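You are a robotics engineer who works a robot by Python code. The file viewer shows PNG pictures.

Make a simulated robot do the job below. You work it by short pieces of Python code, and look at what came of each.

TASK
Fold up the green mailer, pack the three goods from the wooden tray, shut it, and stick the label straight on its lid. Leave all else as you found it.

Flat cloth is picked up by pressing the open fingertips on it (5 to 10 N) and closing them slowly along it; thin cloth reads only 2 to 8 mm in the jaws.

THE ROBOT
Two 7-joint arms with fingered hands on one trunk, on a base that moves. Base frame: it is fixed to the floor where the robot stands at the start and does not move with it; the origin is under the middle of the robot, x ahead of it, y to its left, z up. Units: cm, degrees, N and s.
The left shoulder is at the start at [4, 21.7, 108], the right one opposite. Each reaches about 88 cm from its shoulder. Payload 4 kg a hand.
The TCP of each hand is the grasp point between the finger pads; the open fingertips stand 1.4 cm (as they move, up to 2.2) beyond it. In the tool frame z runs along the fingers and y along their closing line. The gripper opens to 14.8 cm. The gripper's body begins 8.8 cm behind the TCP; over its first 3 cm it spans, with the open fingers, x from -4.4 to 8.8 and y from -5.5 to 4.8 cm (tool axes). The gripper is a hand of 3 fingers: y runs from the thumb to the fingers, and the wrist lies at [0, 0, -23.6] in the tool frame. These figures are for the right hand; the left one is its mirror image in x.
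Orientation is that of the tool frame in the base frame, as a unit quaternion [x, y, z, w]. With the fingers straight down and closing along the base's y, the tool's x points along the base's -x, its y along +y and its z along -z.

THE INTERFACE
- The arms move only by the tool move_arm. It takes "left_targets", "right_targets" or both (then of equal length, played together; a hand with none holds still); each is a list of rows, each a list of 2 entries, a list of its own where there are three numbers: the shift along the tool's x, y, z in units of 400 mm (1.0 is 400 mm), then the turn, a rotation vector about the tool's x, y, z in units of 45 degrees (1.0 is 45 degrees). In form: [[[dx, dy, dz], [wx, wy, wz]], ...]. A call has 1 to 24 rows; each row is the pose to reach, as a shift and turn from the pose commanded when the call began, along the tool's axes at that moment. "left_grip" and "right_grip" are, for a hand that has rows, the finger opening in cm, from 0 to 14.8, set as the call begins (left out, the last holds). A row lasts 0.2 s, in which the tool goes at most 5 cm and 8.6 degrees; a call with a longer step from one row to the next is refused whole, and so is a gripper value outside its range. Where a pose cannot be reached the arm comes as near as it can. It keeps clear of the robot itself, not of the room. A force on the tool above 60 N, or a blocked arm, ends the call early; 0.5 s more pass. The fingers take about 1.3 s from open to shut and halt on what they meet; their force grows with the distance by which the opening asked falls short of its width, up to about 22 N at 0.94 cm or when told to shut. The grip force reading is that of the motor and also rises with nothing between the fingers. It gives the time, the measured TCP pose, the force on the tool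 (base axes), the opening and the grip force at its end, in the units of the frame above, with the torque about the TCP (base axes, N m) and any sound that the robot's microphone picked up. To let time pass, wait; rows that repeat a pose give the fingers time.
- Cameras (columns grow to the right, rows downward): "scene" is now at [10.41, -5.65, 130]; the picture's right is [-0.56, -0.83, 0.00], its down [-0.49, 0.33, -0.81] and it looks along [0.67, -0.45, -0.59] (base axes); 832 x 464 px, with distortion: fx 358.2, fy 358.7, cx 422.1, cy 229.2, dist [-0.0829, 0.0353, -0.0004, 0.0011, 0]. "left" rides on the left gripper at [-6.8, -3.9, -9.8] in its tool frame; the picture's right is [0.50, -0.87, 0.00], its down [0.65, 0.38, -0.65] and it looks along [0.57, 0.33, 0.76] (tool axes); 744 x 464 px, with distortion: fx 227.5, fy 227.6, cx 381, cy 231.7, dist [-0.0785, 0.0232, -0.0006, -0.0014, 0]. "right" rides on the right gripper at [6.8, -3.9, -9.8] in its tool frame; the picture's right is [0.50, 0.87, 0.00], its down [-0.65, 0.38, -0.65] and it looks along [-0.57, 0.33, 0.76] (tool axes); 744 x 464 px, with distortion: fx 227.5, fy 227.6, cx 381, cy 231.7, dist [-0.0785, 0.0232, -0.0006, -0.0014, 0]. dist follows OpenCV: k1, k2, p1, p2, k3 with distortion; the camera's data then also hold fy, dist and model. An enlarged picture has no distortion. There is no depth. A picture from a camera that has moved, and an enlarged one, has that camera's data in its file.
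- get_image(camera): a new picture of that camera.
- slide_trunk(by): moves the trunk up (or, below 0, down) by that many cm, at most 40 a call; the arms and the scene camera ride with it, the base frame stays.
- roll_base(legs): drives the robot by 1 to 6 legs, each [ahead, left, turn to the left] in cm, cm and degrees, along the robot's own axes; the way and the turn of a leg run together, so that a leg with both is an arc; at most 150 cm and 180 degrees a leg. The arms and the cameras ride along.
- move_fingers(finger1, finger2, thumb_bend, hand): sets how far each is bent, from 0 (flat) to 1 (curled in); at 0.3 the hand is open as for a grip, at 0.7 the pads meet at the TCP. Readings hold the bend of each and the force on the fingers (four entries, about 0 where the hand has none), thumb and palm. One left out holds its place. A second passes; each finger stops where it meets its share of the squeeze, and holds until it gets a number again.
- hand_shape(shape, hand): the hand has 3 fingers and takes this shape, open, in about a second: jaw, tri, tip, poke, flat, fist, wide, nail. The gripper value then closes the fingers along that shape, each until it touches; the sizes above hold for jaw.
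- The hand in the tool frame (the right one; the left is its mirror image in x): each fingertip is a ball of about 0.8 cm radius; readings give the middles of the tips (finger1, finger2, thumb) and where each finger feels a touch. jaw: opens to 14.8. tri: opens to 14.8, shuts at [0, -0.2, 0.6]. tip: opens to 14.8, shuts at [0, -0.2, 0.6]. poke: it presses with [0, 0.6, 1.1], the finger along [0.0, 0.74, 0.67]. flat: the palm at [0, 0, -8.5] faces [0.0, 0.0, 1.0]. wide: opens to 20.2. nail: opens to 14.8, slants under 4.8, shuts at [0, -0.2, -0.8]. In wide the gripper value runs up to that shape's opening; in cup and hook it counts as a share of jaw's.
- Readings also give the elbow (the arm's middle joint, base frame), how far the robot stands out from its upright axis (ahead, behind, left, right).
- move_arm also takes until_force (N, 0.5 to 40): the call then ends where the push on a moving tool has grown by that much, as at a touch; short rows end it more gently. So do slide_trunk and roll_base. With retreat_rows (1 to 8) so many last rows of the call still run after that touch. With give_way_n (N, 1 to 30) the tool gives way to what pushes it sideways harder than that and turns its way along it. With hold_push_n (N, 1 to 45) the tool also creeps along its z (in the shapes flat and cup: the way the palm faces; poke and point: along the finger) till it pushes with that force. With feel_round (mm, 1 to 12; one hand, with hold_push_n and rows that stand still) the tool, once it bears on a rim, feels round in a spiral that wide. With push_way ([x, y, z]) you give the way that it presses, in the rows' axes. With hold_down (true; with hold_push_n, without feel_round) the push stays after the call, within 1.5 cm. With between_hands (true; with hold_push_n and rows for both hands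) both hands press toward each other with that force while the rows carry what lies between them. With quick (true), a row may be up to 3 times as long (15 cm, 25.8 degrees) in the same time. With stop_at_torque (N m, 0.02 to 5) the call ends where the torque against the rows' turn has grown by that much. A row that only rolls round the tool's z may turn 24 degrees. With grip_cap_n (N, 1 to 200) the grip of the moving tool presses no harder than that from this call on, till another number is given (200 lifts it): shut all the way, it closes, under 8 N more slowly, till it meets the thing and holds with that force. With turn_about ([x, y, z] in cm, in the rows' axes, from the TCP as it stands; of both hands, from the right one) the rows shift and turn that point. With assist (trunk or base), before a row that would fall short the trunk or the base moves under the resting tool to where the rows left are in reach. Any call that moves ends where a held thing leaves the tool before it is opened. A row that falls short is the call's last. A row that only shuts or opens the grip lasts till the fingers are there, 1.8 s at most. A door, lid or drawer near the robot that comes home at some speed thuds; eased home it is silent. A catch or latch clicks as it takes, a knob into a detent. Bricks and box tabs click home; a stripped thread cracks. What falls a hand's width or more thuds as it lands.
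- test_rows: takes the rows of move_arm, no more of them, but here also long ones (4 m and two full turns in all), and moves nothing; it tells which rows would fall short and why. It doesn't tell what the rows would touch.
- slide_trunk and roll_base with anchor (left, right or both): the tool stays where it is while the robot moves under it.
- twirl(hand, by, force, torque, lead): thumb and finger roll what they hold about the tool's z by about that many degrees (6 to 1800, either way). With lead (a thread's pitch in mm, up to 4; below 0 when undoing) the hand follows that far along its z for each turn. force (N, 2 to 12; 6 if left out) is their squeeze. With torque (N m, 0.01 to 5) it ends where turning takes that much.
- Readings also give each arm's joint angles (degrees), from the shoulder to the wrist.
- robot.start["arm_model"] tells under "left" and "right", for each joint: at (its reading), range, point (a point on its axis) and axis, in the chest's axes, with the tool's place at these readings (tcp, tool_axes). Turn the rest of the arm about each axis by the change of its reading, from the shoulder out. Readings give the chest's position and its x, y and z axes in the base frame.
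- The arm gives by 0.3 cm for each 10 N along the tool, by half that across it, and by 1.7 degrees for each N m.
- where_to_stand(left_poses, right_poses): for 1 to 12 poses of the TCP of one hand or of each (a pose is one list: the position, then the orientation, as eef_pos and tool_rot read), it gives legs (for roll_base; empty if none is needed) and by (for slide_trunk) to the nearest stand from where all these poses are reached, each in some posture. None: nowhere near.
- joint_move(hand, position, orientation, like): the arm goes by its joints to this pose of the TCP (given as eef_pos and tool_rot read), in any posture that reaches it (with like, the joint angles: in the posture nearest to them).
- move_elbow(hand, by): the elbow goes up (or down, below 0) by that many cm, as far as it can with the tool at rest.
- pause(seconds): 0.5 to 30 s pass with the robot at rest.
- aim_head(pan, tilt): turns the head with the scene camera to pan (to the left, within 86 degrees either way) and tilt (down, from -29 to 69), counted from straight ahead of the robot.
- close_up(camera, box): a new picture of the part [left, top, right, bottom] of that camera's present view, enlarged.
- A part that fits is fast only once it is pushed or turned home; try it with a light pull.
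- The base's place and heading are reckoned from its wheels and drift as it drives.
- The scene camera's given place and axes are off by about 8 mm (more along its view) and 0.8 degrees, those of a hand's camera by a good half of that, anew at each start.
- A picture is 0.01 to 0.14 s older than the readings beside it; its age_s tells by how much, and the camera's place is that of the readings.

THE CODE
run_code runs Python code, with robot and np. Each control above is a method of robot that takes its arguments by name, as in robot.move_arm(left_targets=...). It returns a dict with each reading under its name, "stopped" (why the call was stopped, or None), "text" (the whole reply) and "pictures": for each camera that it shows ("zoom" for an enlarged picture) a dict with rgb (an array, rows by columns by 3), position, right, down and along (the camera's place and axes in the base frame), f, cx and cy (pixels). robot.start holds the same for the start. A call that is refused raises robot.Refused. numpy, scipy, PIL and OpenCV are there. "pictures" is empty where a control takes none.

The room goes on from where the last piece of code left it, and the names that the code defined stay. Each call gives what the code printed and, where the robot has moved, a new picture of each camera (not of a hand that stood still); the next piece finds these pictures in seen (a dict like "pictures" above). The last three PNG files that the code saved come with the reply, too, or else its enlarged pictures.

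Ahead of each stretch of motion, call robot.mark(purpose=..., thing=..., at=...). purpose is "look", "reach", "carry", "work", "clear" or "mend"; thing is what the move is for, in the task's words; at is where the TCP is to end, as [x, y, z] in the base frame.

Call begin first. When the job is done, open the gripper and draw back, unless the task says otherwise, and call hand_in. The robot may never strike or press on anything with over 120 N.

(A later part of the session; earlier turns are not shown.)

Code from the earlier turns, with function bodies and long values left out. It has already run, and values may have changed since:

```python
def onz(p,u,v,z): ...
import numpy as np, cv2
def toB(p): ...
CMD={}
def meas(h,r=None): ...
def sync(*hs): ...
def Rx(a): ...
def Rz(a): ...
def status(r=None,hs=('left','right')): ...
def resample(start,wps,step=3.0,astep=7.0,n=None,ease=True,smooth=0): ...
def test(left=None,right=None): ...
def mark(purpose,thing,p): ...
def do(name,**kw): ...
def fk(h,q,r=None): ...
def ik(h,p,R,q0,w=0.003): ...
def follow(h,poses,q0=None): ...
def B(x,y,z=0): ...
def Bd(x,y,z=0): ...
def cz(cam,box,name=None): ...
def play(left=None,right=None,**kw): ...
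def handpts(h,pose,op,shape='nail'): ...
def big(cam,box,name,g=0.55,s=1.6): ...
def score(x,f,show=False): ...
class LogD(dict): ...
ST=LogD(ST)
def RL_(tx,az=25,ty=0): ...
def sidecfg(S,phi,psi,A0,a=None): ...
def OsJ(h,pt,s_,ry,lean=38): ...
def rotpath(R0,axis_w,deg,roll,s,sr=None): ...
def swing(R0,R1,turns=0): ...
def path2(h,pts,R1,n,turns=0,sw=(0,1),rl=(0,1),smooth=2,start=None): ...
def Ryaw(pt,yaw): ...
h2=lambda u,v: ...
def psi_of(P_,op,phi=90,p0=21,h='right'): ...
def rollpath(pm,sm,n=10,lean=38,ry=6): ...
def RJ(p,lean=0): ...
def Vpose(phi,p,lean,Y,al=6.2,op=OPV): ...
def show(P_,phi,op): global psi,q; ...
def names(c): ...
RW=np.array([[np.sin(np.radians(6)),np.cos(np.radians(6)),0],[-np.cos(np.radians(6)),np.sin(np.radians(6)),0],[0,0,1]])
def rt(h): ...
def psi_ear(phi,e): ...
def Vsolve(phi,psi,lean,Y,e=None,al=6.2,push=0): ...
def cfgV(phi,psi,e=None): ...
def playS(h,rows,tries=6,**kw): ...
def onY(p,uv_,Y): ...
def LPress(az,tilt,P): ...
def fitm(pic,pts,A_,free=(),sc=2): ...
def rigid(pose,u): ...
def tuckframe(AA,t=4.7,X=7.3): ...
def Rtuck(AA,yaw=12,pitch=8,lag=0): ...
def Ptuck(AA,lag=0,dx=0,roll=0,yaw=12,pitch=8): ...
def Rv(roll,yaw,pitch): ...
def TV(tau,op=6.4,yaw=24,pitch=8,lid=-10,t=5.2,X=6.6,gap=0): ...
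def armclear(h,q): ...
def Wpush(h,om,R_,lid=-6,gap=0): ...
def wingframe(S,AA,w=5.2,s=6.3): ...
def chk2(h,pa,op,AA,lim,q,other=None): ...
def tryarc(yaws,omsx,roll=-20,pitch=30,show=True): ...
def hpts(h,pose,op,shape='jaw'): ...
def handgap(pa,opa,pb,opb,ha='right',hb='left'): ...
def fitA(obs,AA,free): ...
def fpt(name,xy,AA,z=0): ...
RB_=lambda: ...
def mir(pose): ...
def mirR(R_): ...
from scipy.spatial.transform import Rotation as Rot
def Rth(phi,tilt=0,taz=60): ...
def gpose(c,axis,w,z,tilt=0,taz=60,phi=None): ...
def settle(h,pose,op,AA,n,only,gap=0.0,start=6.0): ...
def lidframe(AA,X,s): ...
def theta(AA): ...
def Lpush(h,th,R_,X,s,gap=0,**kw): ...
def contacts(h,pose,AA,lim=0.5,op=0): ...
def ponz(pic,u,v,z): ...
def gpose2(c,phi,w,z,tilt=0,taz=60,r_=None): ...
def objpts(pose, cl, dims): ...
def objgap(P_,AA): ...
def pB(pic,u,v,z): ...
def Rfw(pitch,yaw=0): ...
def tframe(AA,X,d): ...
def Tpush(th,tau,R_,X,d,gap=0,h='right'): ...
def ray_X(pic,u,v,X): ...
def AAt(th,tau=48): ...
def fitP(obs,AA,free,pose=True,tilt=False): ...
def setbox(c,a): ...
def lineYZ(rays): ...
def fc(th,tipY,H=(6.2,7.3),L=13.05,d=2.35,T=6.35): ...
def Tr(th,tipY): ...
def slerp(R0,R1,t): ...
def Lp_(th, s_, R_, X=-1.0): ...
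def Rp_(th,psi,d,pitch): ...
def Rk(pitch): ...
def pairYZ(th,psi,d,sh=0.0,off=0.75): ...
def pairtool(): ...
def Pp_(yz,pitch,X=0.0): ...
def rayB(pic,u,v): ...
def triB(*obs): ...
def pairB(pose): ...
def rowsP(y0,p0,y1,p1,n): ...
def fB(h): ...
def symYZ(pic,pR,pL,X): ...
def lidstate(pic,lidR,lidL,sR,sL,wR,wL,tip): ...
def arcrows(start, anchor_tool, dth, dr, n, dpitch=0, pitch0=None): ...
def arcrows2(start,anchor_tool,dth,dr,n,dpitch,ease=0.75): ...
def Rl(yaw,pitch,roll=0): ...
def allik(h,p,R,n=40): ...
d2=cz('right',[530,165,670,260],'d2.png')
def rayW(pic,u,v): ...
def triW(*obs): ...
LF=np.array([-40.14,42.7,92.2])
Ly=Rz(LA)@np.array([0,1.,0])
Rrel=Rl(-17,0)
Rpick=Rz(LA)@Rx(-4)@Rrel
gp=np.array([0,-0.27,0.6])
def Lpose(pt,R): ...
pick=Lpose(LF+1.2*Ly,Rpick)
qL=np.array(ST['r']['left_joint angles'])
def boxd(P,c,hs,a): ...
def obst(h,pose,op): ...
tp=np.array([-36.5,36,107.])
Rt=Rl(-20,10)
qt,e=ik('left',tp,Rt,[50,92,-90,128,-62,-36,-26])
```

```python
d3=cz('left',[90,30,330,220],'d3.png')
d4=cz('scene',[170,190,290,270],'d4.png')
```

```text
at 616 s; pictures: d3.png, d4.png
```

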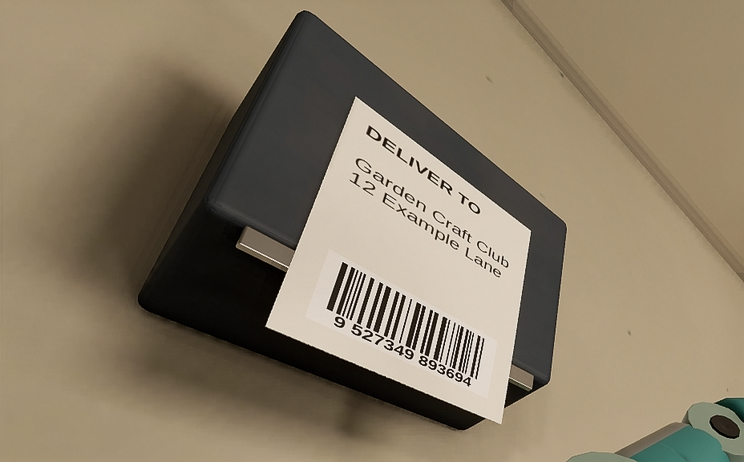

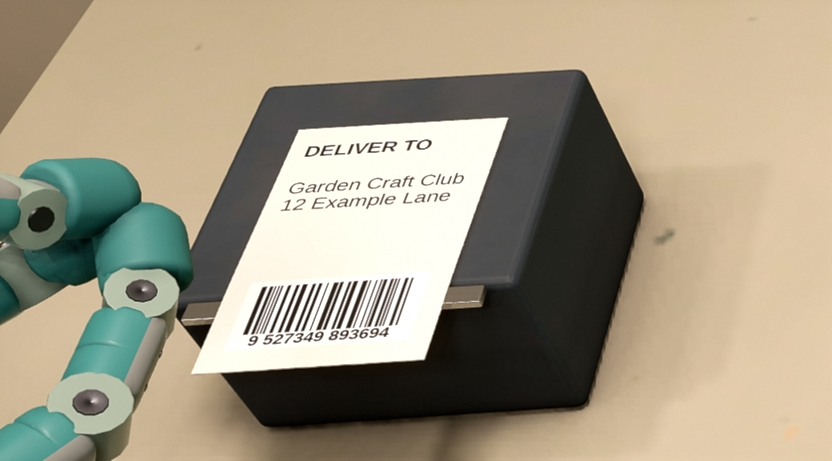

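```python
LC={}
for nm,a,b,c in (('FL',(264,327),(191,374),(672,96)),('FR',(501,424),(425,360),(439,94)),('BR',(531,231),(509,118),(234,356)),('BL',(356,96),(298,130),(425,356))):
    print(nm,triW((d3,*a),(d4,*b)),triW((d3,*a),(d2,*c)),triW((d3,*a),(d4,*b),(d2,*c)))
    LC[nm]=triW((d3,*a),(d4,*b),(d2,*c))[0]
print('barL',triW((d3,237,244),(d4,183,321)))
print({k:np.round(onz(d3,*p,92.2),2) for k,p in dict(FL=(264,327),FR=(501,424),BR=(531,231),BL=(356,96)).items()})
```

```text
FL (array([-43.92,  42.34,  92.55]), [0.05, 0.05]) (array([-43.88,  42.36,  92.2 ]), [0.12, 0.12]) (array([-43.92,  42.37,  92.32]), [0.04, 0.19, 0.22])
FR (array([-36.29,  42.96,  92.53]), [0.03, 0.03]) (array([-36.17,  42.97,  92.23]), [0.13, 0.13]) (array([-36.24,  42.98,  92.34]), [0.07, 0.18, 0.23])
BR (array([-37.2 ,  54.34,  92.6 ]), [0.05, 0.05]) (array([-37.12,  54.37,  92.37]), [0.12, 0.12]) (array([-37.17,  54.38,  92.45]), [0.05, 0.17, 0.2])
BL (array([-44.82,  53.68,  92.69]), [0.03, 0.03]) (array([-44.77,  53.74,  92.39]), [0.17, 0.17]) (array([-44.82,  53.75,  92.47]), [0.1, 0.17, 0.25])
barL (array([-45.3 ,  44.73,  92.42]), [0.05, 0.05])
{'FL': array([-43.89,  42.5 ,  92.2 ]), 'FR': array([-36.14,  43.15,  92.2 ]), 'BR': array([-37.03,  54.76,  92.2 ]), 'BL': array([-44.78,  54.23,  92.2 ])}
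at 616 s; pictures: none, as the robot has not moved
```

```python
LA=4.9; LF=np.array([-40.05,42.7,92.3]); Ly=Rz(LA)@np.array([0,1.,0]); Lx=Rz(LA)@np.array([1.,0,0])
Rpick=Rz(LA)@Rx(-4)@Rrel
pick=Lpose(LF+1.15*Ly,Rpick)
ax=Rpick[:,2].copy(); ax[2]=0
w1=(pick[0]-7*ax+np.array([0.5,0,3.]),slerp(CMD['left'][1],Rpick,0.9)); w2=(pick[0]-4*ax,Rpick)
pth=resample(CMD['left'],[w1,w2],step=2.2,astep=6,smooth=1,ease=True)+[(pick[0]-k*ax,Rpick) for k in (3.0,2.0,1.1,0.4,0)]
for P in pth[-9:]: print(np.round(P[0],1),obst('left',P,3.2))
q,e=follow('left',pth); print(np.round(q),e,armclear('left',q)); print(test(left=pth))
```

```text
[-40.8  36.6  95.9] {'disp': (7.0, 'f1tip'), 'label': (4.5, 'f1tip'), 'box': (26.5, 'f2mid'), 'table': (7.3, 'f1mid')}
[-41.1  37.5  94.2] {'disp': (5.8, 'f1tip'), 'label': (3.2, 'f1tip'), 'box': (26.5, 'f2mid'), 'table': (5.6, 'f1mid')}
[-41.1  38.5  92.9] {'disp': (4.7, 'f1tip'), 'label': (2.2, 'f1tip'), 'box': (26.3, 'f2mid'), 'table': (4.3, 'f1mid')}
[-41.1  39.3  92.1] {'disp': (3.9, 'f1tip'), 'label': (1.8, 'f1tip'), 'box': (26.1, 'f2mid'), 'table': (3.5, 'f1mid')}
[-40.9  40.3  92.1] {'disp': (2.9, 'f1tip'), 'label': (1.1, 'f1tip'), 'box': (25.8, 'f2mid'), 'table': (3.5, 'f1mid')}
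[-40.7  41.3  92.1] {'disp': (2.0, 'f1tip'), 'label': (0.7, 'f1tip'), 'box': (25.5, 'f2mid'), 'table': (3.5, 'f1mid')}
[-40.5  42.2  92.1] {'disp': (1.1, 'f1tip'), 'label': (0.7, 'f1tip'), 'box': (25.2, 'f2mid'), 'table': (3.5, 'f1mid')}
[-40.4  42.9  92.1] {'disp': (0.5, 'f1tip'), 'label': (0.6, 'f2tip'), 'box': (25.0, 'f2mid'), 'table': (3.5, 'f1mid')}
[-40.3  43.2  92.1] {'disp': (0.1, 'f1tip'), 'label': (0.6, 'f2tip'), 'box': (24.9, 'f2mid'), 'table': (3.5, 'f1mid')}
[ 45.  72. -99. 100. -63. -58. -11.] 0.000791481107866871 11.8
every row is in reach
left fingertips at the last pose, as now bent (base frame): [[62.1, -14.5, 91.6], [61.9, -15.5, 91.9], [62.0, -14.7, 92.5]]
at 616 s; pictures: scene
```

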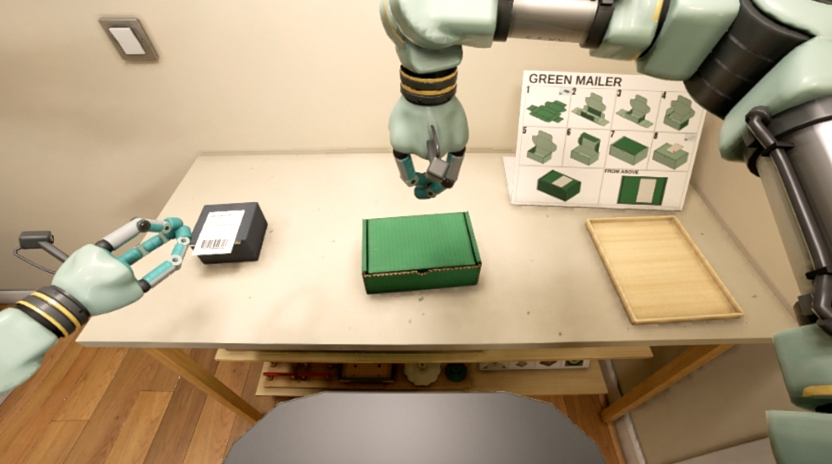

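```python
pick=Lpose(LF+1.05*Ly,Rpick)
w1=(pick[0]-7*ax+np.array([0.5,0,3.]),slerp(CMD['left'][1],Rpick,0.9)); w2=(pick[0]-4*ax,Rpick)
pth=resample(CMD['left'],[w1,w2],step=2.2,astep=6,smooth=1,ease=True)+[(pick[0]-k*ax,Rpick) for k in (3.0,2.0,1.1,0.4,0)]
mark('reach','label',pick[0])
play(left=pth,lg=3.0)
status(hs=('left',))
lb=big('left',[0,0,744,464],'lb.png',0.9,2)
d4=cz('scene',[150,190,290,290],'d4.png')
d2=cz('right',[560,150,700,250],'d2.png')
```

```text
>> 618.8 ['stops so far: 1']
t 618.8 stopped: None
left p [-40.47  42.99  92.17] z [ 0.21  0.98 -0.07] y [ 0.01 -0.07 -1.  ]  err 0.28/0.4 F [-0.66  0.37 -0.3 ] open 2.98 bend [0.62, 0.62, 0.62] ff [0.0, 0.0, 0.0, 0.1, 0.1, 0.0]
    tips [[-42.3, 43.92, 90.84], [-38.44, 43.0, 90.95], [-40.4, 43.74, 94.34]] q [41.3, 73.2, -93.7, 101.4, -64.5, -56.5, -11.7] elbow [-55.64   4.17 114.78]
  >> left joints allow a turn about the tool's z of: [170.0, -190.0]
  >> stops so far: 1
  ++ stops so far 1
at 619 s; pictures: scene, left, lb.png, d4.png, d2.png
```

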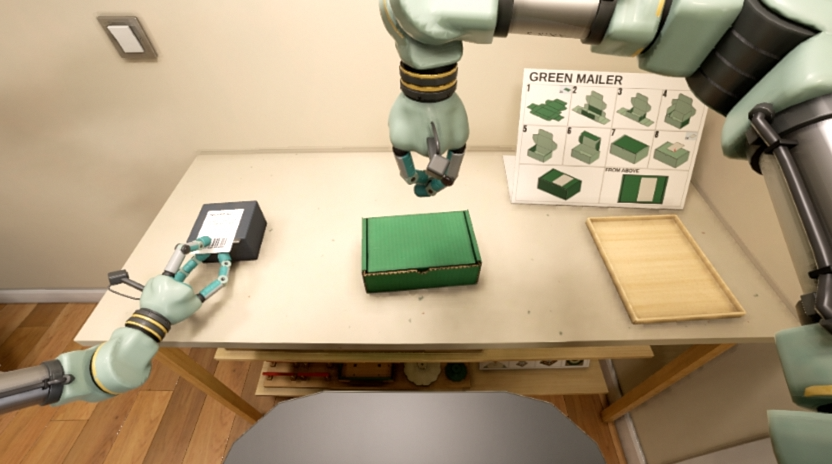

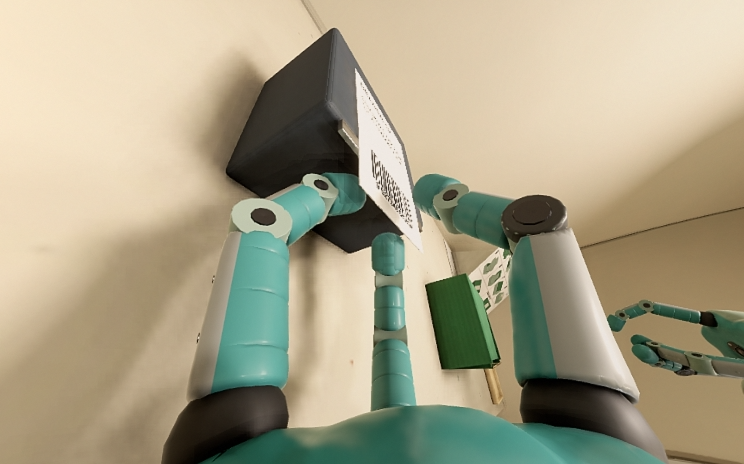

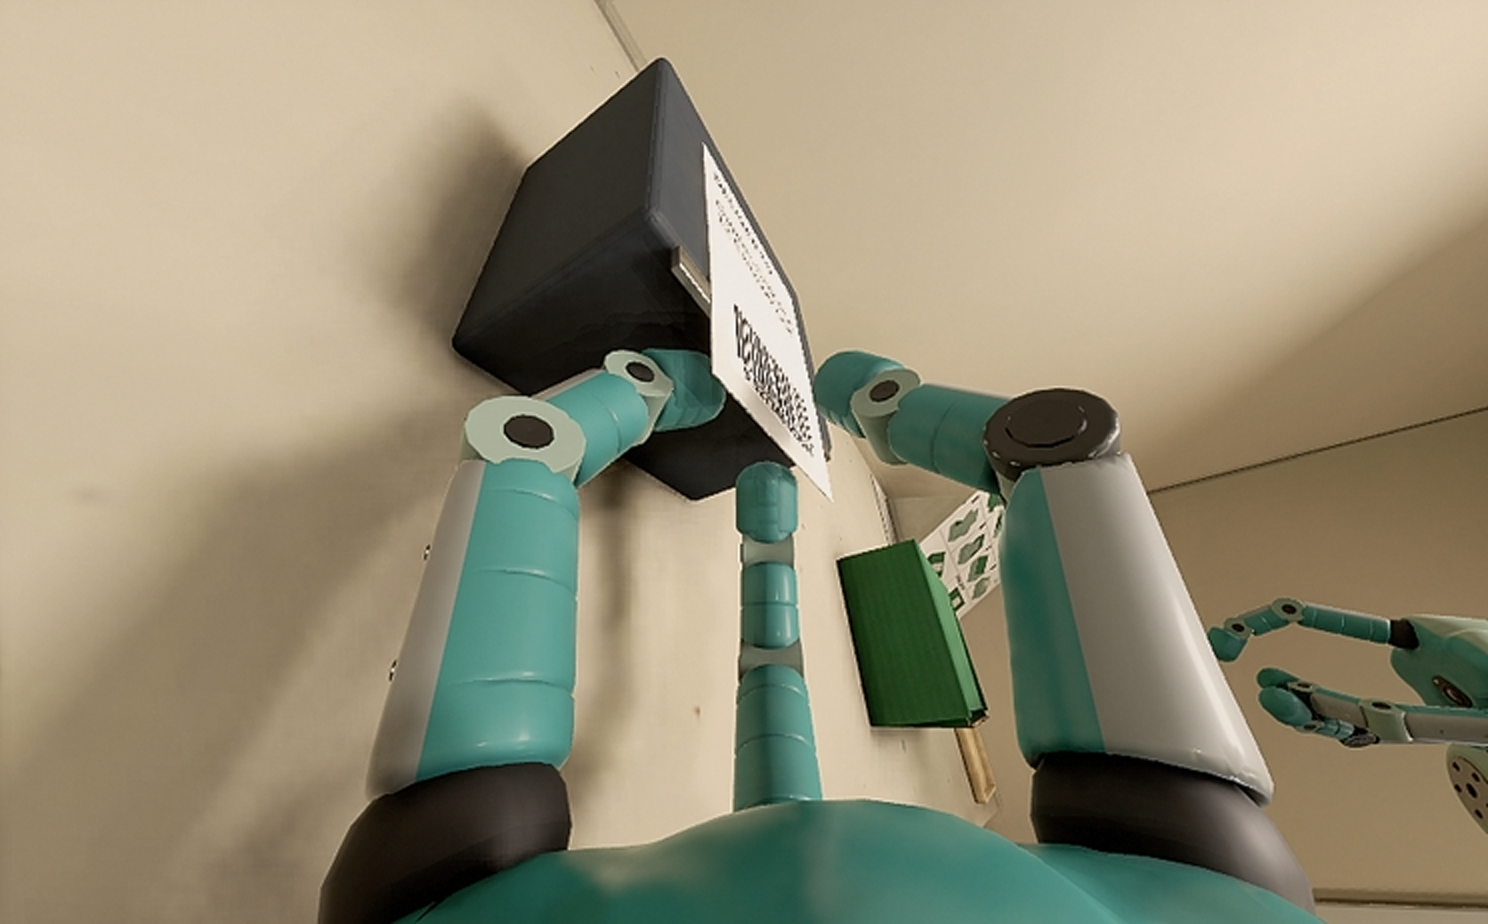

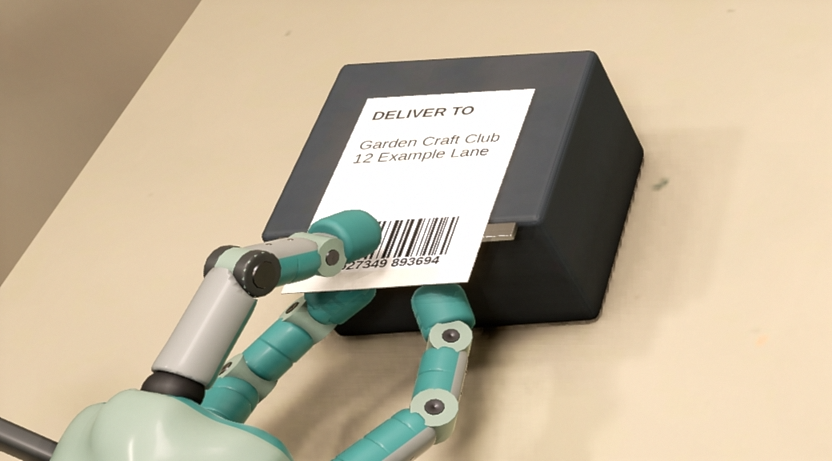

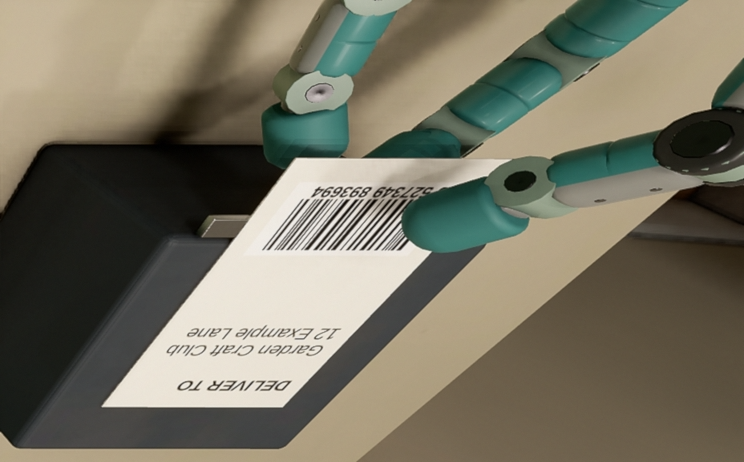

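```python
pm,Rm=meas('left')
for nm,a,b in (('FL',(714,372),(264,327)),('FR',(832,499),(501,424)),('BL',(703,143),(356,96))):
    x,e=triW((lb,*h2(*a)),(d3,*b)); print(nm,x,e,np.round(Rm.T@(x-pm),2))
print(np.round(pm+Rm@gp,2), np.round(CMD['left'][0]+CMD['left'][1]@gp,2), ST['r']['left_fingertips'])
```

```text
FL [-43.95  42.2   92.69] [0.01, 0.01] [-3.23 -0.5  -1.53]
FR [-36.34  42.98  92.57] [0.07, 0.07] [ 4.05 -0.36  0.83]
BL [-44.77  53.74  92.59] [0.04, 0.04] [-6.44 -1.26  9.56]
[-40.35  43.59  92.4 ] [-40.14  43.75  92.3 ] [[-2.02, 1.24, 0.62], [1.95, 1.24, 0.53], [-0.04, -2.22, 0.6]]
at 619 s; pictures: none, as the robot has not moved
```

```python
p,R=CMD['left']
tgt=(p+0.2*Ly+0.15*Lx+np.array([0,0,0.05]),R)
mark('reach','label',tgt[0])
play(left=[tgt]*4,lg=0,grip_cap_n=7)
status(hs=('left',)); print(ST['r']['left_gripper_force'], ST['r']['left_fingertips'], ST['r'].get('left_touch'))
lb=big('left',[0,0,744,464],'lb.png',0.9,2)
d4=cz('scene',[150,190,290,290],'d4.png')
```

```text
>> 620.7 ['stops so far: 1']
t 620.7 stopped: None
left p [-40.15  43.32  92.3 ] z [ 0.21  0.98 -0.07] y [ 0.01 -0.07 -1.  ]  err 0.18/0.4 F [-1.97 -0.6   0.4 ] open 0.0 bend [0.7, 0.7, 0.69] ff [0.0, 0.1, 0.0, 0.1, 7.1, 0.1]
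    tips [[-40.66, 44.06, 91.92], [-39.46, 43.67, 91.87], [-39.97, 44.02, 93.15]] q [41.5, 73.0, -93.5, 101.4, -64.1, -56.2, -12.2] elbow [-55.89   3.92 114.3 ]
  >> left joints allow a turn about the tool's z of: [160.0, -190.0]
  >> stops so far: 1
  ++ left_mean force [-0.1, 0.67, 0.58]
  ++ right_mean force [-0.05, -0.09, -0.02]
  ++ stops so far 1
7.3 [[-0.66, 0.32, 0.64], [0.59, 0.41, 0.51], [0.05, -0.9, 0.66]] [None, None, [-0.07, -0.44, 0.65]]
at 621 s; pictures: scene, left, lb.png, d4.png
```

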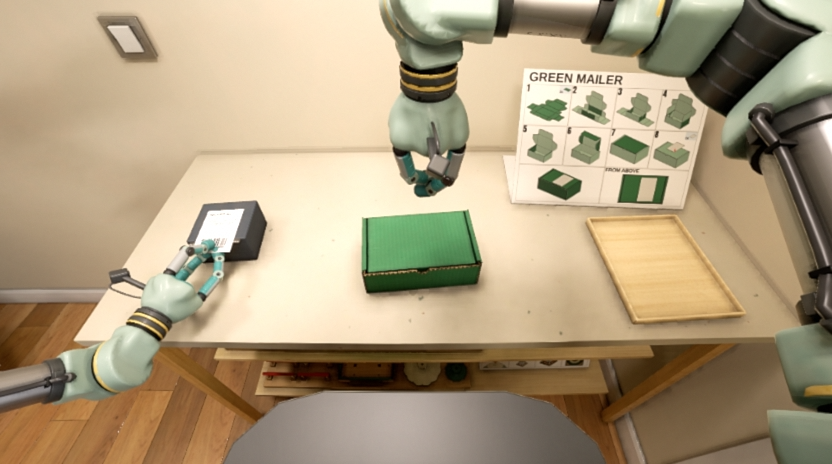

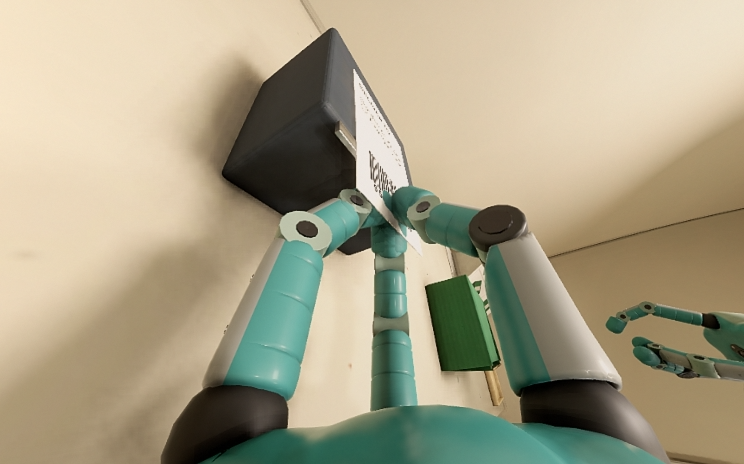

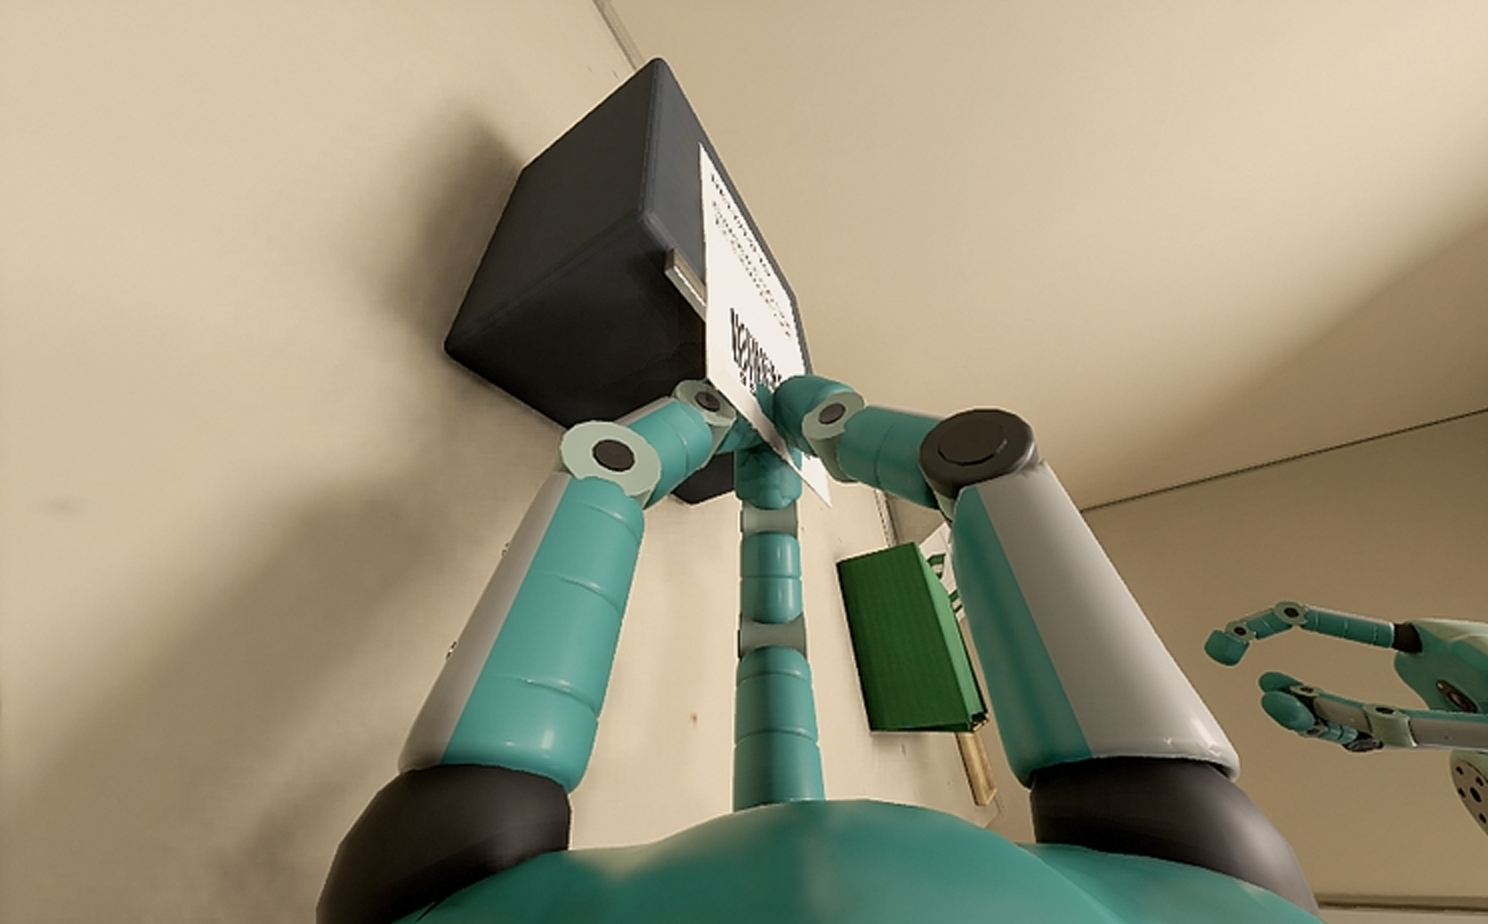

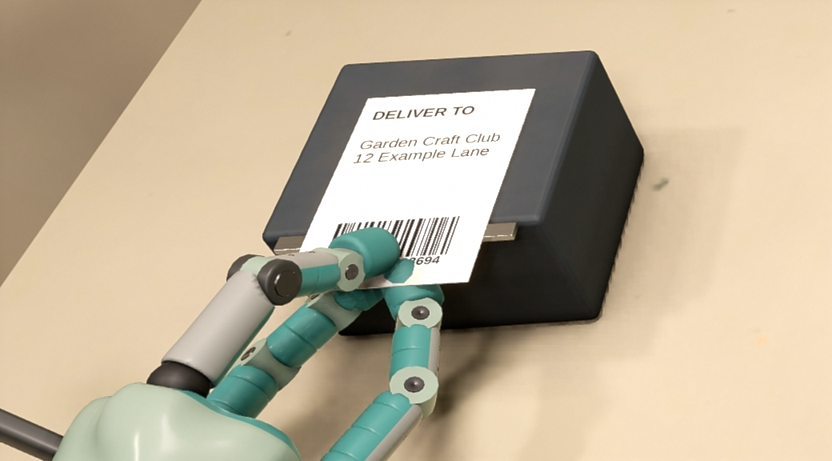

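```python
p,R=CMD['left']
rows=[(p-d*Ly+np.array([0,0,z]),R) for d,z in ((0.3,0.03),(0.7,0.1),(1.2,0.25),(1.7,0.5),(2.2,0.85),(2.6,1.3),(2.9,1.75),(3.1,2.2),(3.2,2.5))]
mark('carry','label',B(2,-5,9.5))
play(left=rows,until_force=6)
status(hs=('left',)); print(ST['r']['left_gripper_force'], ST['r']['left_fingertips'], ST['r'].get('left_touch'))
lb=big('left',[0,0,744,464],'lb.png',0.9,2)
d4=cz('scene',[150,190,290,290],'d4.png')
d2=cz('right',[560,140,700,250],'d2.png')
```

```text
>> 621.8 ['stops so far: 1']
!! ["stopped in row 3 (left hand): the force on the tool changed by as much as was asked; the commanded pose now lies on the row's line, as far along as the tool got"]
t 621.8 stopped: stopped in row 3 (left hand): the force on the tool changed by as much as was asked; the commanded pose now lies on the row's line, as far along as the tool got
left p [-40.09  43.    92.3 ] z [ 0.21  0.98 -0.07] y [ 0.01 -0.07 -1.  ]  err 0.00/0.0 F [-0.12 -0.19  0.2 ] open 0.0 bend [0.7, 0.71, 0.69] ff [0.0, 0.0, 0.1, 0.1, 6.9, 0.0]
    tips [[-40.59, 43.73, 91.92], [-39.4, 43.34, 91.87], [-39.91, 43.7, 93.15]] q [41.1, 73.0, -93.3, 101.6, -64.1, -56.2, -12.4] elbow [-55.52   4.17 114.56]
  >> left joints allow a turn about the tool's z of: [160.0, -190.0]
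  >> stops so far: 1
  >> stopped in row 3 (left hand): the force on the tool changed by as much as was asked; the commanded pose now lies on the row's line, as far along as the tool got
  ++ stops so far 1
  ++ stopped in row 3 (left hand) the force on the tool changed by as much as was asked; the commanded pose now lies on the row's line, as far along as the tool got
7.0 [[-0.66, 0.32, 0.64], [0.59, 0.41, 0.51], [0.05, -0.9, 0.66]] [None, None, [-0.03, -0.32, 0.62]]
at 622 s; pictures: scene, lb.png, d4.png, d2.png
```

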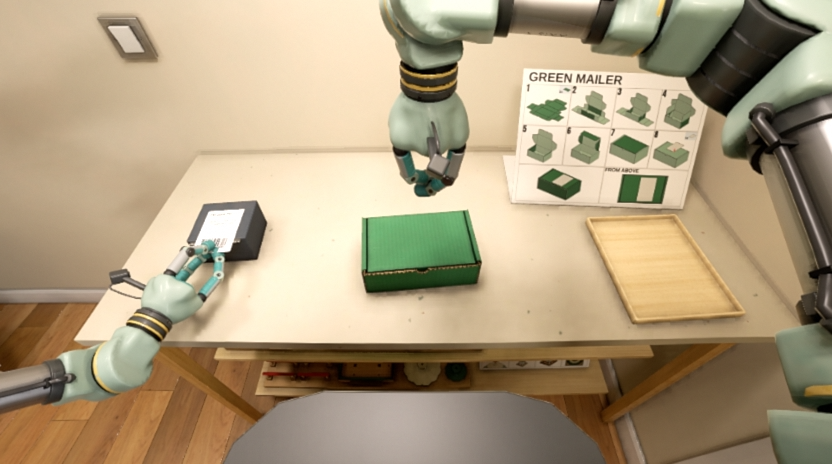

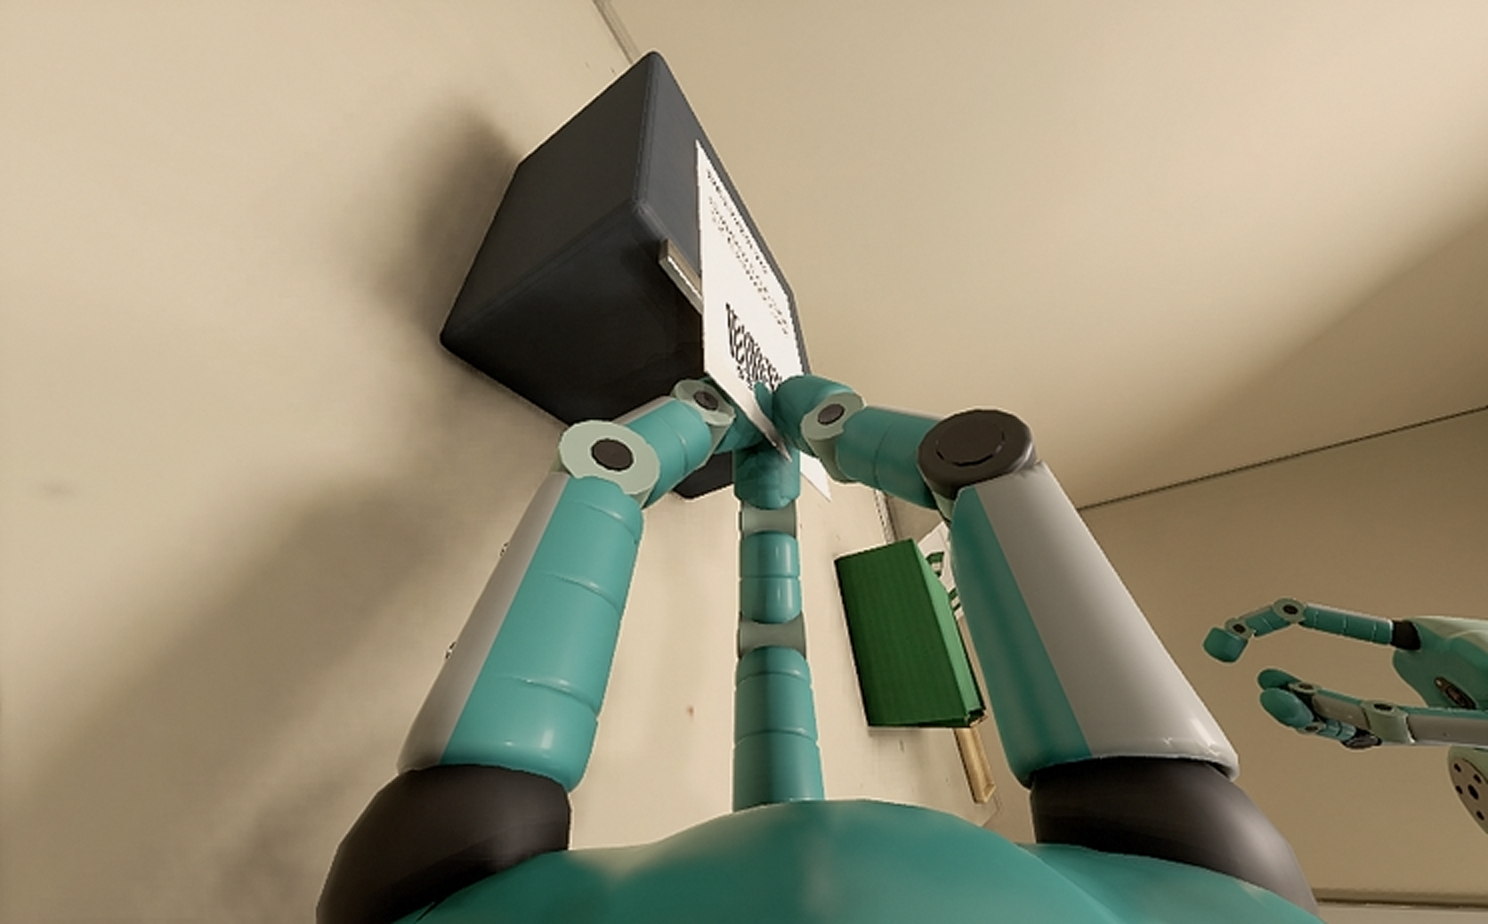

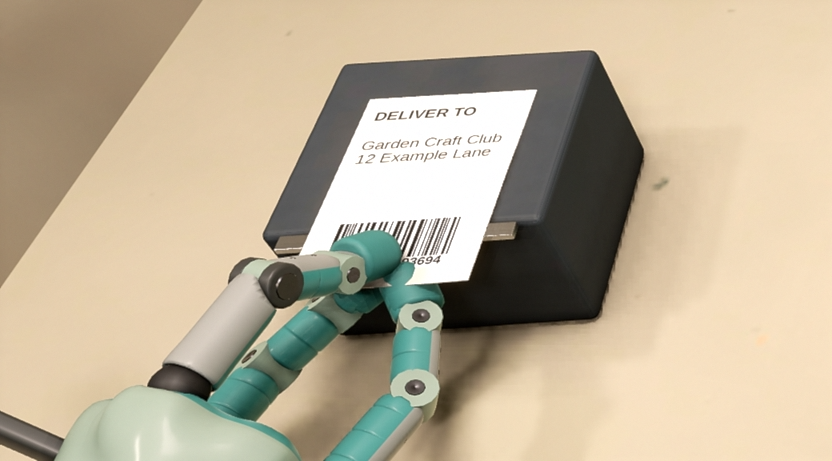

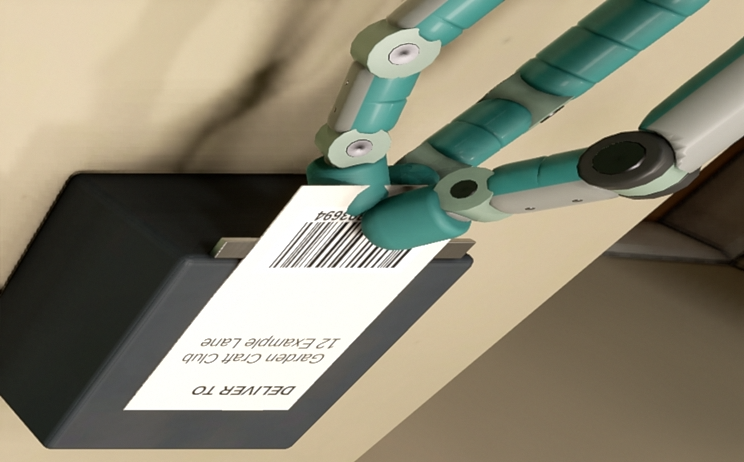

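```python
p,R=CMD['left']
rows=[(p-d*Ly+np.array([0,0,z]),R) for d,z in ((0.03,0.2),(0.1,0.5),(0.2,0.9),(0.35,1.35),(0.5,1.8),(0.6,2.2),(0.7,2.5))]
mark('carry','label',B(2,-5,9.5))
play(left=rows,until_force=6)
status(hs=('left',)); print(ST['r']['left_gripper_force'], ST['r']['left_fingertips'], ST['r'].get('left_touch'))
lb=big('left',[0,0,744,464],'lb.png',0.9,2)
d4=cz('scene',[150,190,290,290],'d4.png')
d2=cz('right',[560,140,700,250],'d2.png')
```

```text
>> 623.8 ['stops so far: 1']
t 623.8 stopped: None
left p [-40.03  42.47  94.62] z [ 0.21  0.98 -0.07] y [ 0.01 -0.07 -1.  ]  err 0.25/0.0 F [-0.2   0.02  0.4 ] open 0.0 bend [0.7, 0.71, 0.69] ff [0.0, 0.0, 0.1, 0.1, 6.4, 0.0]
    tips [[-40.54, 43.2, 94.24], [-39.34, 42.81, 94.19], [-39.85, 43.17, 95.47]] q [42.1, 76.3, -92.4, 106.9, -62.0, -54.7, -15.9] elbow [-56.44   2.76 116.23]
  >> left joints allow a turn about the tool's z of: [160.0, -190.0]
  >> stops so far: 1
  ++ stops so far 1
7.1 [[-0.66, 0.32, 0.64], [0.59, 0.41, 0.51], [0.05, -0.9, 0.66]] [None, None, [0.0, -0.28, 0.58]]
at 624 s; pictures: scene, left, lb.png, d4.png, d2.png
```

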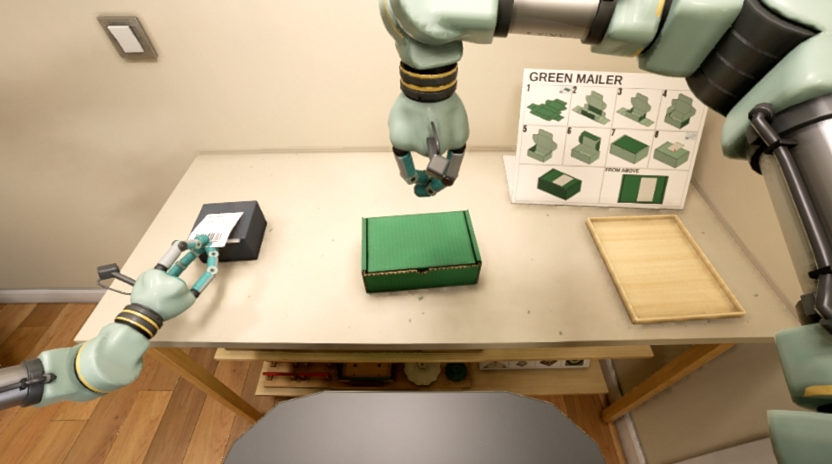

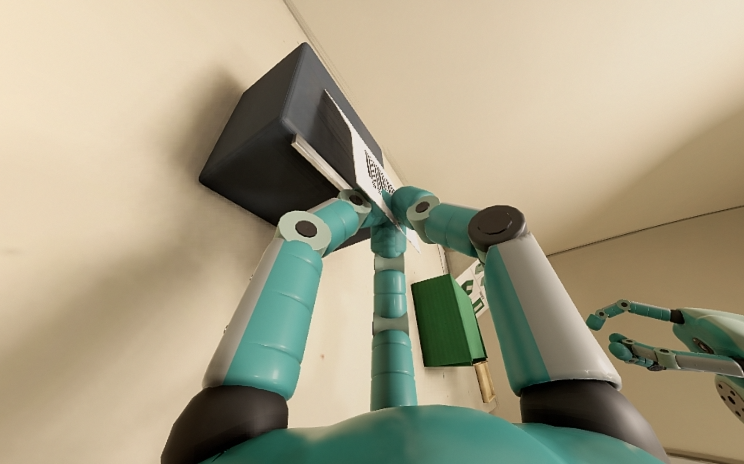

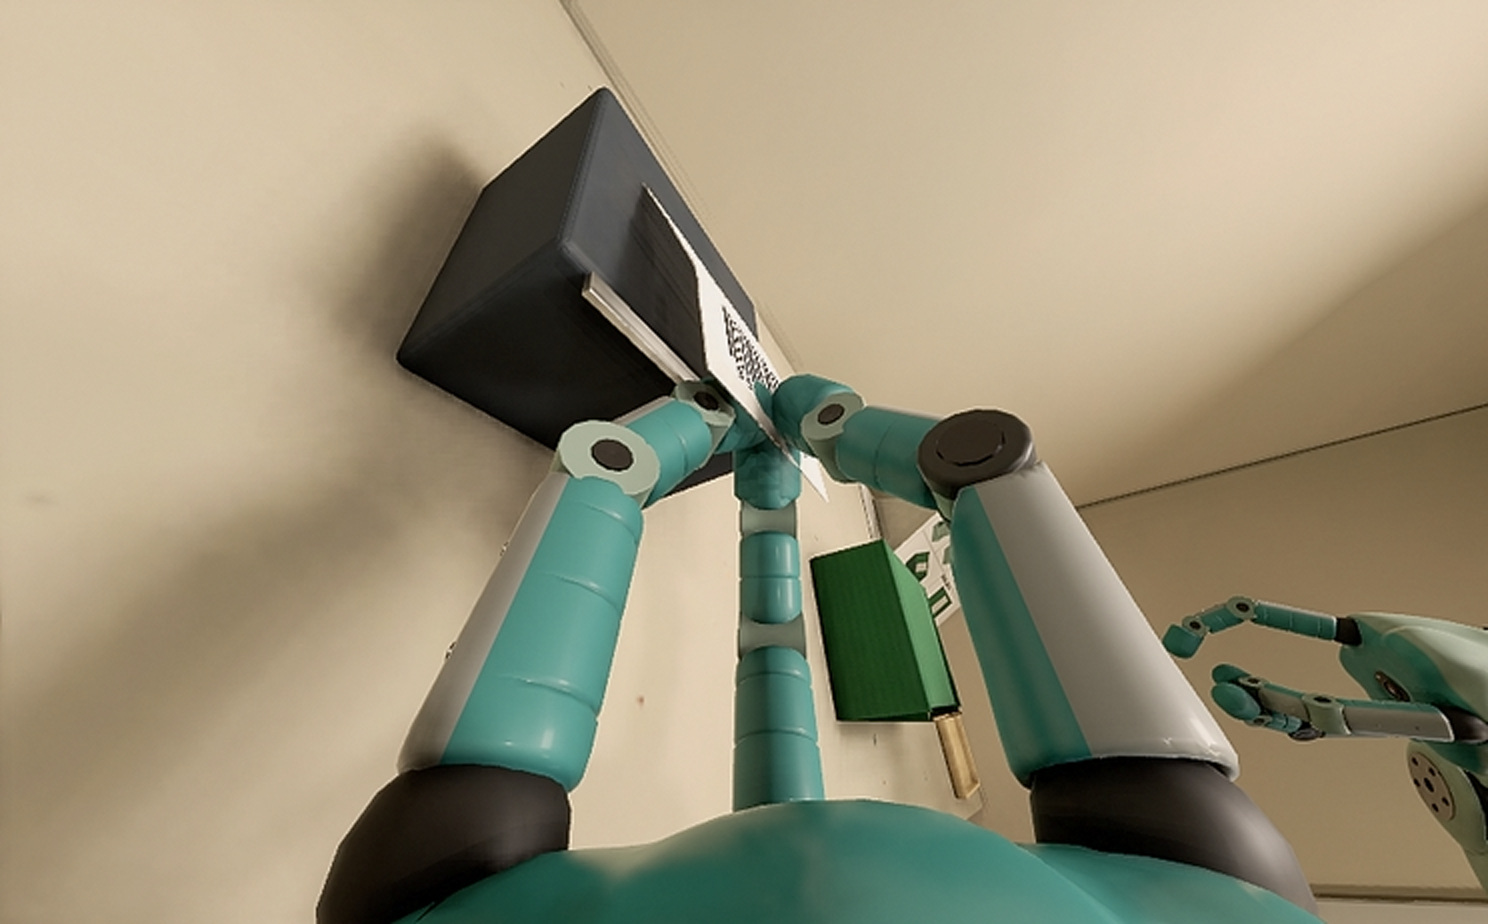

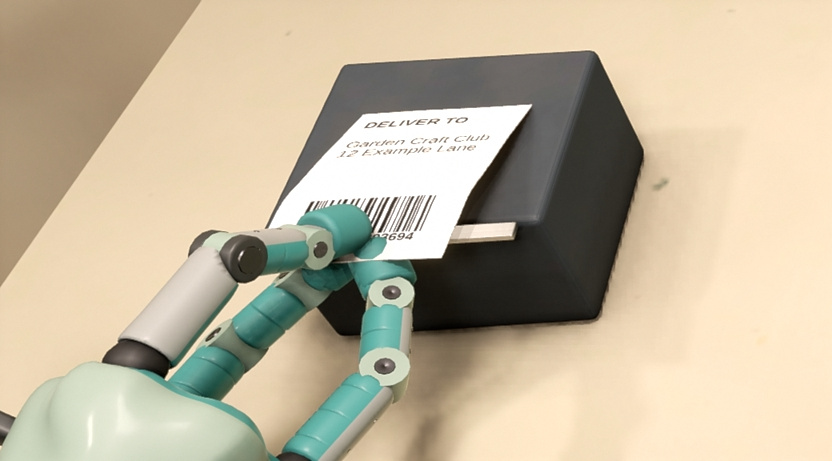

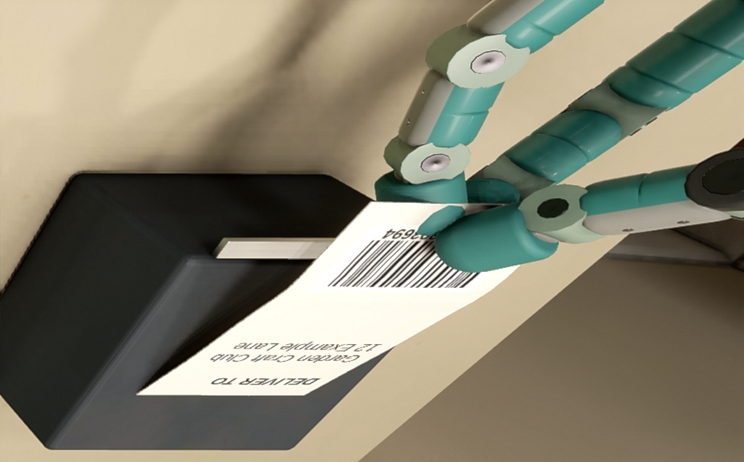

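```python
p,R=CMD['left']
hov=Lpose(B(2.0,-4.6,18.0),Rpick)
wp=[(p+np.array([0.3,-0.8,4.0]),Rpick),(p+np.array([4,-1.5,8.3]),Rpick),(np.array([-20,40.5,103.6]),Rpick),hov]
pthL=resample(CMD['left'],wp,step=2.7,astep=6,smooth=2)
n=len(pthL); print(n)
Rpr=Rot.from_rotvec(np.array(Bd(0,1,0))*np.radians(18)).as_matrix()@Rk(90)
print(np.round(Rpr[:,2],2))
waitR=(B(12,6,22),Rpr)
pthR=resample(CMD['right'],[waitR],n=14); pthR=pthR+[pthR[-1]]*(n-len(pthR))
q=np.array(ST['r']['left_joint angles'])
for i,P in enumerate(pthL):
    q,e=follow('left',[P],q)
    if i%3==0 or i==n-1: print(np.round(P[0],1),np.round(q),round(e,2),armclear('left',q),handgap(pthR[i],4,P,0))
q,e=follow('right',pthR); print(np.round(q),e)
q,e=follow('right',[(B(2,4,8.6),Rpr)],q); print(np.round(q),e,armclear('right',q))
print(test(left=pthL,right=pthR))
```

```text
20
[-0.31 -0.03 -0.95]
[-39.8  42.   96.5] [ 43.  78. -92. 110. -60. -53. -19.] 0.0 16.1 (37.9, 'f1dist', 'f2mid')
[-36.4  41.  101.9] [ 47.  82. -90. 123. -47. -53. -34.] 0.0 21.2 (34.6, 'f1mid', 'f2mid')
[-29.2  40.7 103.3] [ 49.  74. -90. 132. -30. -64. -49.] 0.0 22.5 (30.2, 'f1mid', 'f2mid')
[-21.5  40.5 103.5] [ 48.  62. -90. 137. -18. -79. -58.] 0.0 22.8 (25.9, 'f1dist', 'f2dist')
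[-13.8  40.7 103.5] [ 47.  47. -88. 137. -10. -92. -64.] 0.0 22.7 (22.1, 'f1dist', 'f2dist')
[ -6.   40.8 103.3] [  45.   32.  -86.  133.   -5. -102.  -68.] 0.0 19.6 (16.2, 'f1dist', 'f2tip')
[  0.8  41.  103.1] [  44.   20.  -85.  126.   -4. -106.  -70.] 0.0 16.8 (11.3, 'f1dist', 'f3tip')
[  2.3  41.  103.1] [  44.   18.  -85.  125.   -4. -107.  -70.] 0.0 16.4 (10.5, 'f1dist', 'f3tip')
[  89.   22.  -78.   60.  134. -110.    8.] 0.00032441303186362286
[ 77.  15. -80.  64. 117. -93.  10.] 0.0013220790363470257 31.4
every row is in reach
left fingertips at the last pose, as now bent (base frame): [[64.6, -56.7, 102.4], [64.3, -57.9, 102.4], [64.6, -57.3, 103.7]]
right fingertips at the last pose, as now bent (base frame): [[78.9, -67.1, 108.6], [81.2, -66.3, 106.7], [77.1, -64.3, 108.1]]
at 624 s; pictures: scene
```

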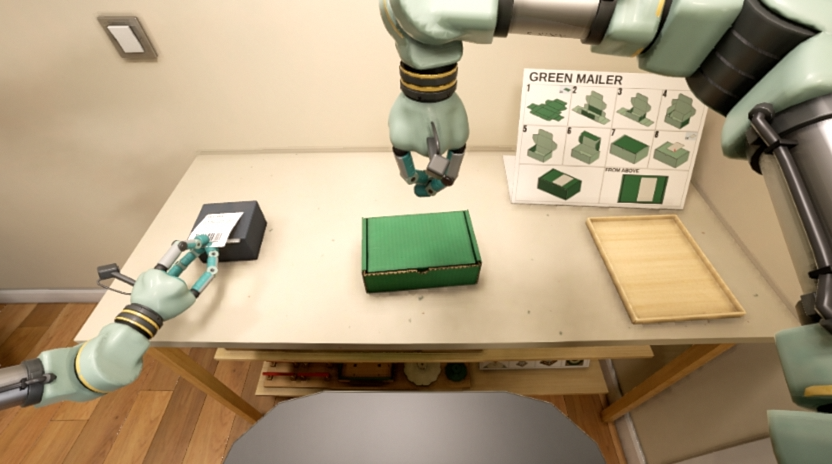

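```python
mark('carry','label',hov[0])
play(left=pthL,right=pthR,rg=3.0)
status(); print(ST['r']['left_gripper_force'], ST['r']['left_fingertips'], ST['r'].get('left_touch'))
lb=big('left',[0,0,744,464],'lb.png',0.9,2)
rb=big('right',[0,0,744,464],'rb.png',0.9,2)
s1=cz('scene',[330,180,530,310],'s1.png')
```

```text
>> 629.1 ['stops so far: 1']
t 629.1 stopped: None
left p [  2.22  41.06 102.63] z [ 0.21  0.98 -0.07] y [-0.   -0.07 -1.  ]  err 0.45/0.5 F [ 0.26 -1.33  0.3 ] open 0.0 bend [0.7, 0.71, 0.69] ff [0.0, 0.0, 0.0, 0.1, 6.3, 0.0]
    tips [[1.71, 41.8, 102.26], [2.91, 41.41, 102.19], [2.41, 41.76, 103.48]] q [43.3, 18.2, -85.0, 125.4, -5.1, -106.8, -70.7] elbow [-30.24  19.74  98.97]
right p [ 11.42  53.2  107.22] z [-0.31 -0.03 -0.95] y [-0.86  0.43  0.27]  err 0.13/0.4 F [ 0.08 -0.21  0.4 ] open 3.03 bend [0.62, 0.61, 0.62] ff [0.0, 0.0, 0.1, 0.0, 0.1, 0.0]
    tips [[9.38, 51.94, 107.27], [11.02, 55.6, 106.61], [13.14, 52.16, 106.01]] q [90.1, 22.8, -78.6, 61.5, 134.7, -109.3, 9.7] elbow [ 33.33  29.96 125.41]
  >> left joints allow a turn about the tool's z of: [200.0, -140.0]
  >> right joints allow a turn about the tool's z of: [190.0, -210.0]
  >> stops so far: 1
  ++ stops so far 1
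6.9 [[-0.66, 0.32, 0.64], [0.59, 0.41, 0.51], [0.05, -0.9, 0.66]] [None, None, [-0.06, -0.27, 0.6]]
at 629 s; pictures: scene, right, left, lb.png, rb.png, s1.png
```

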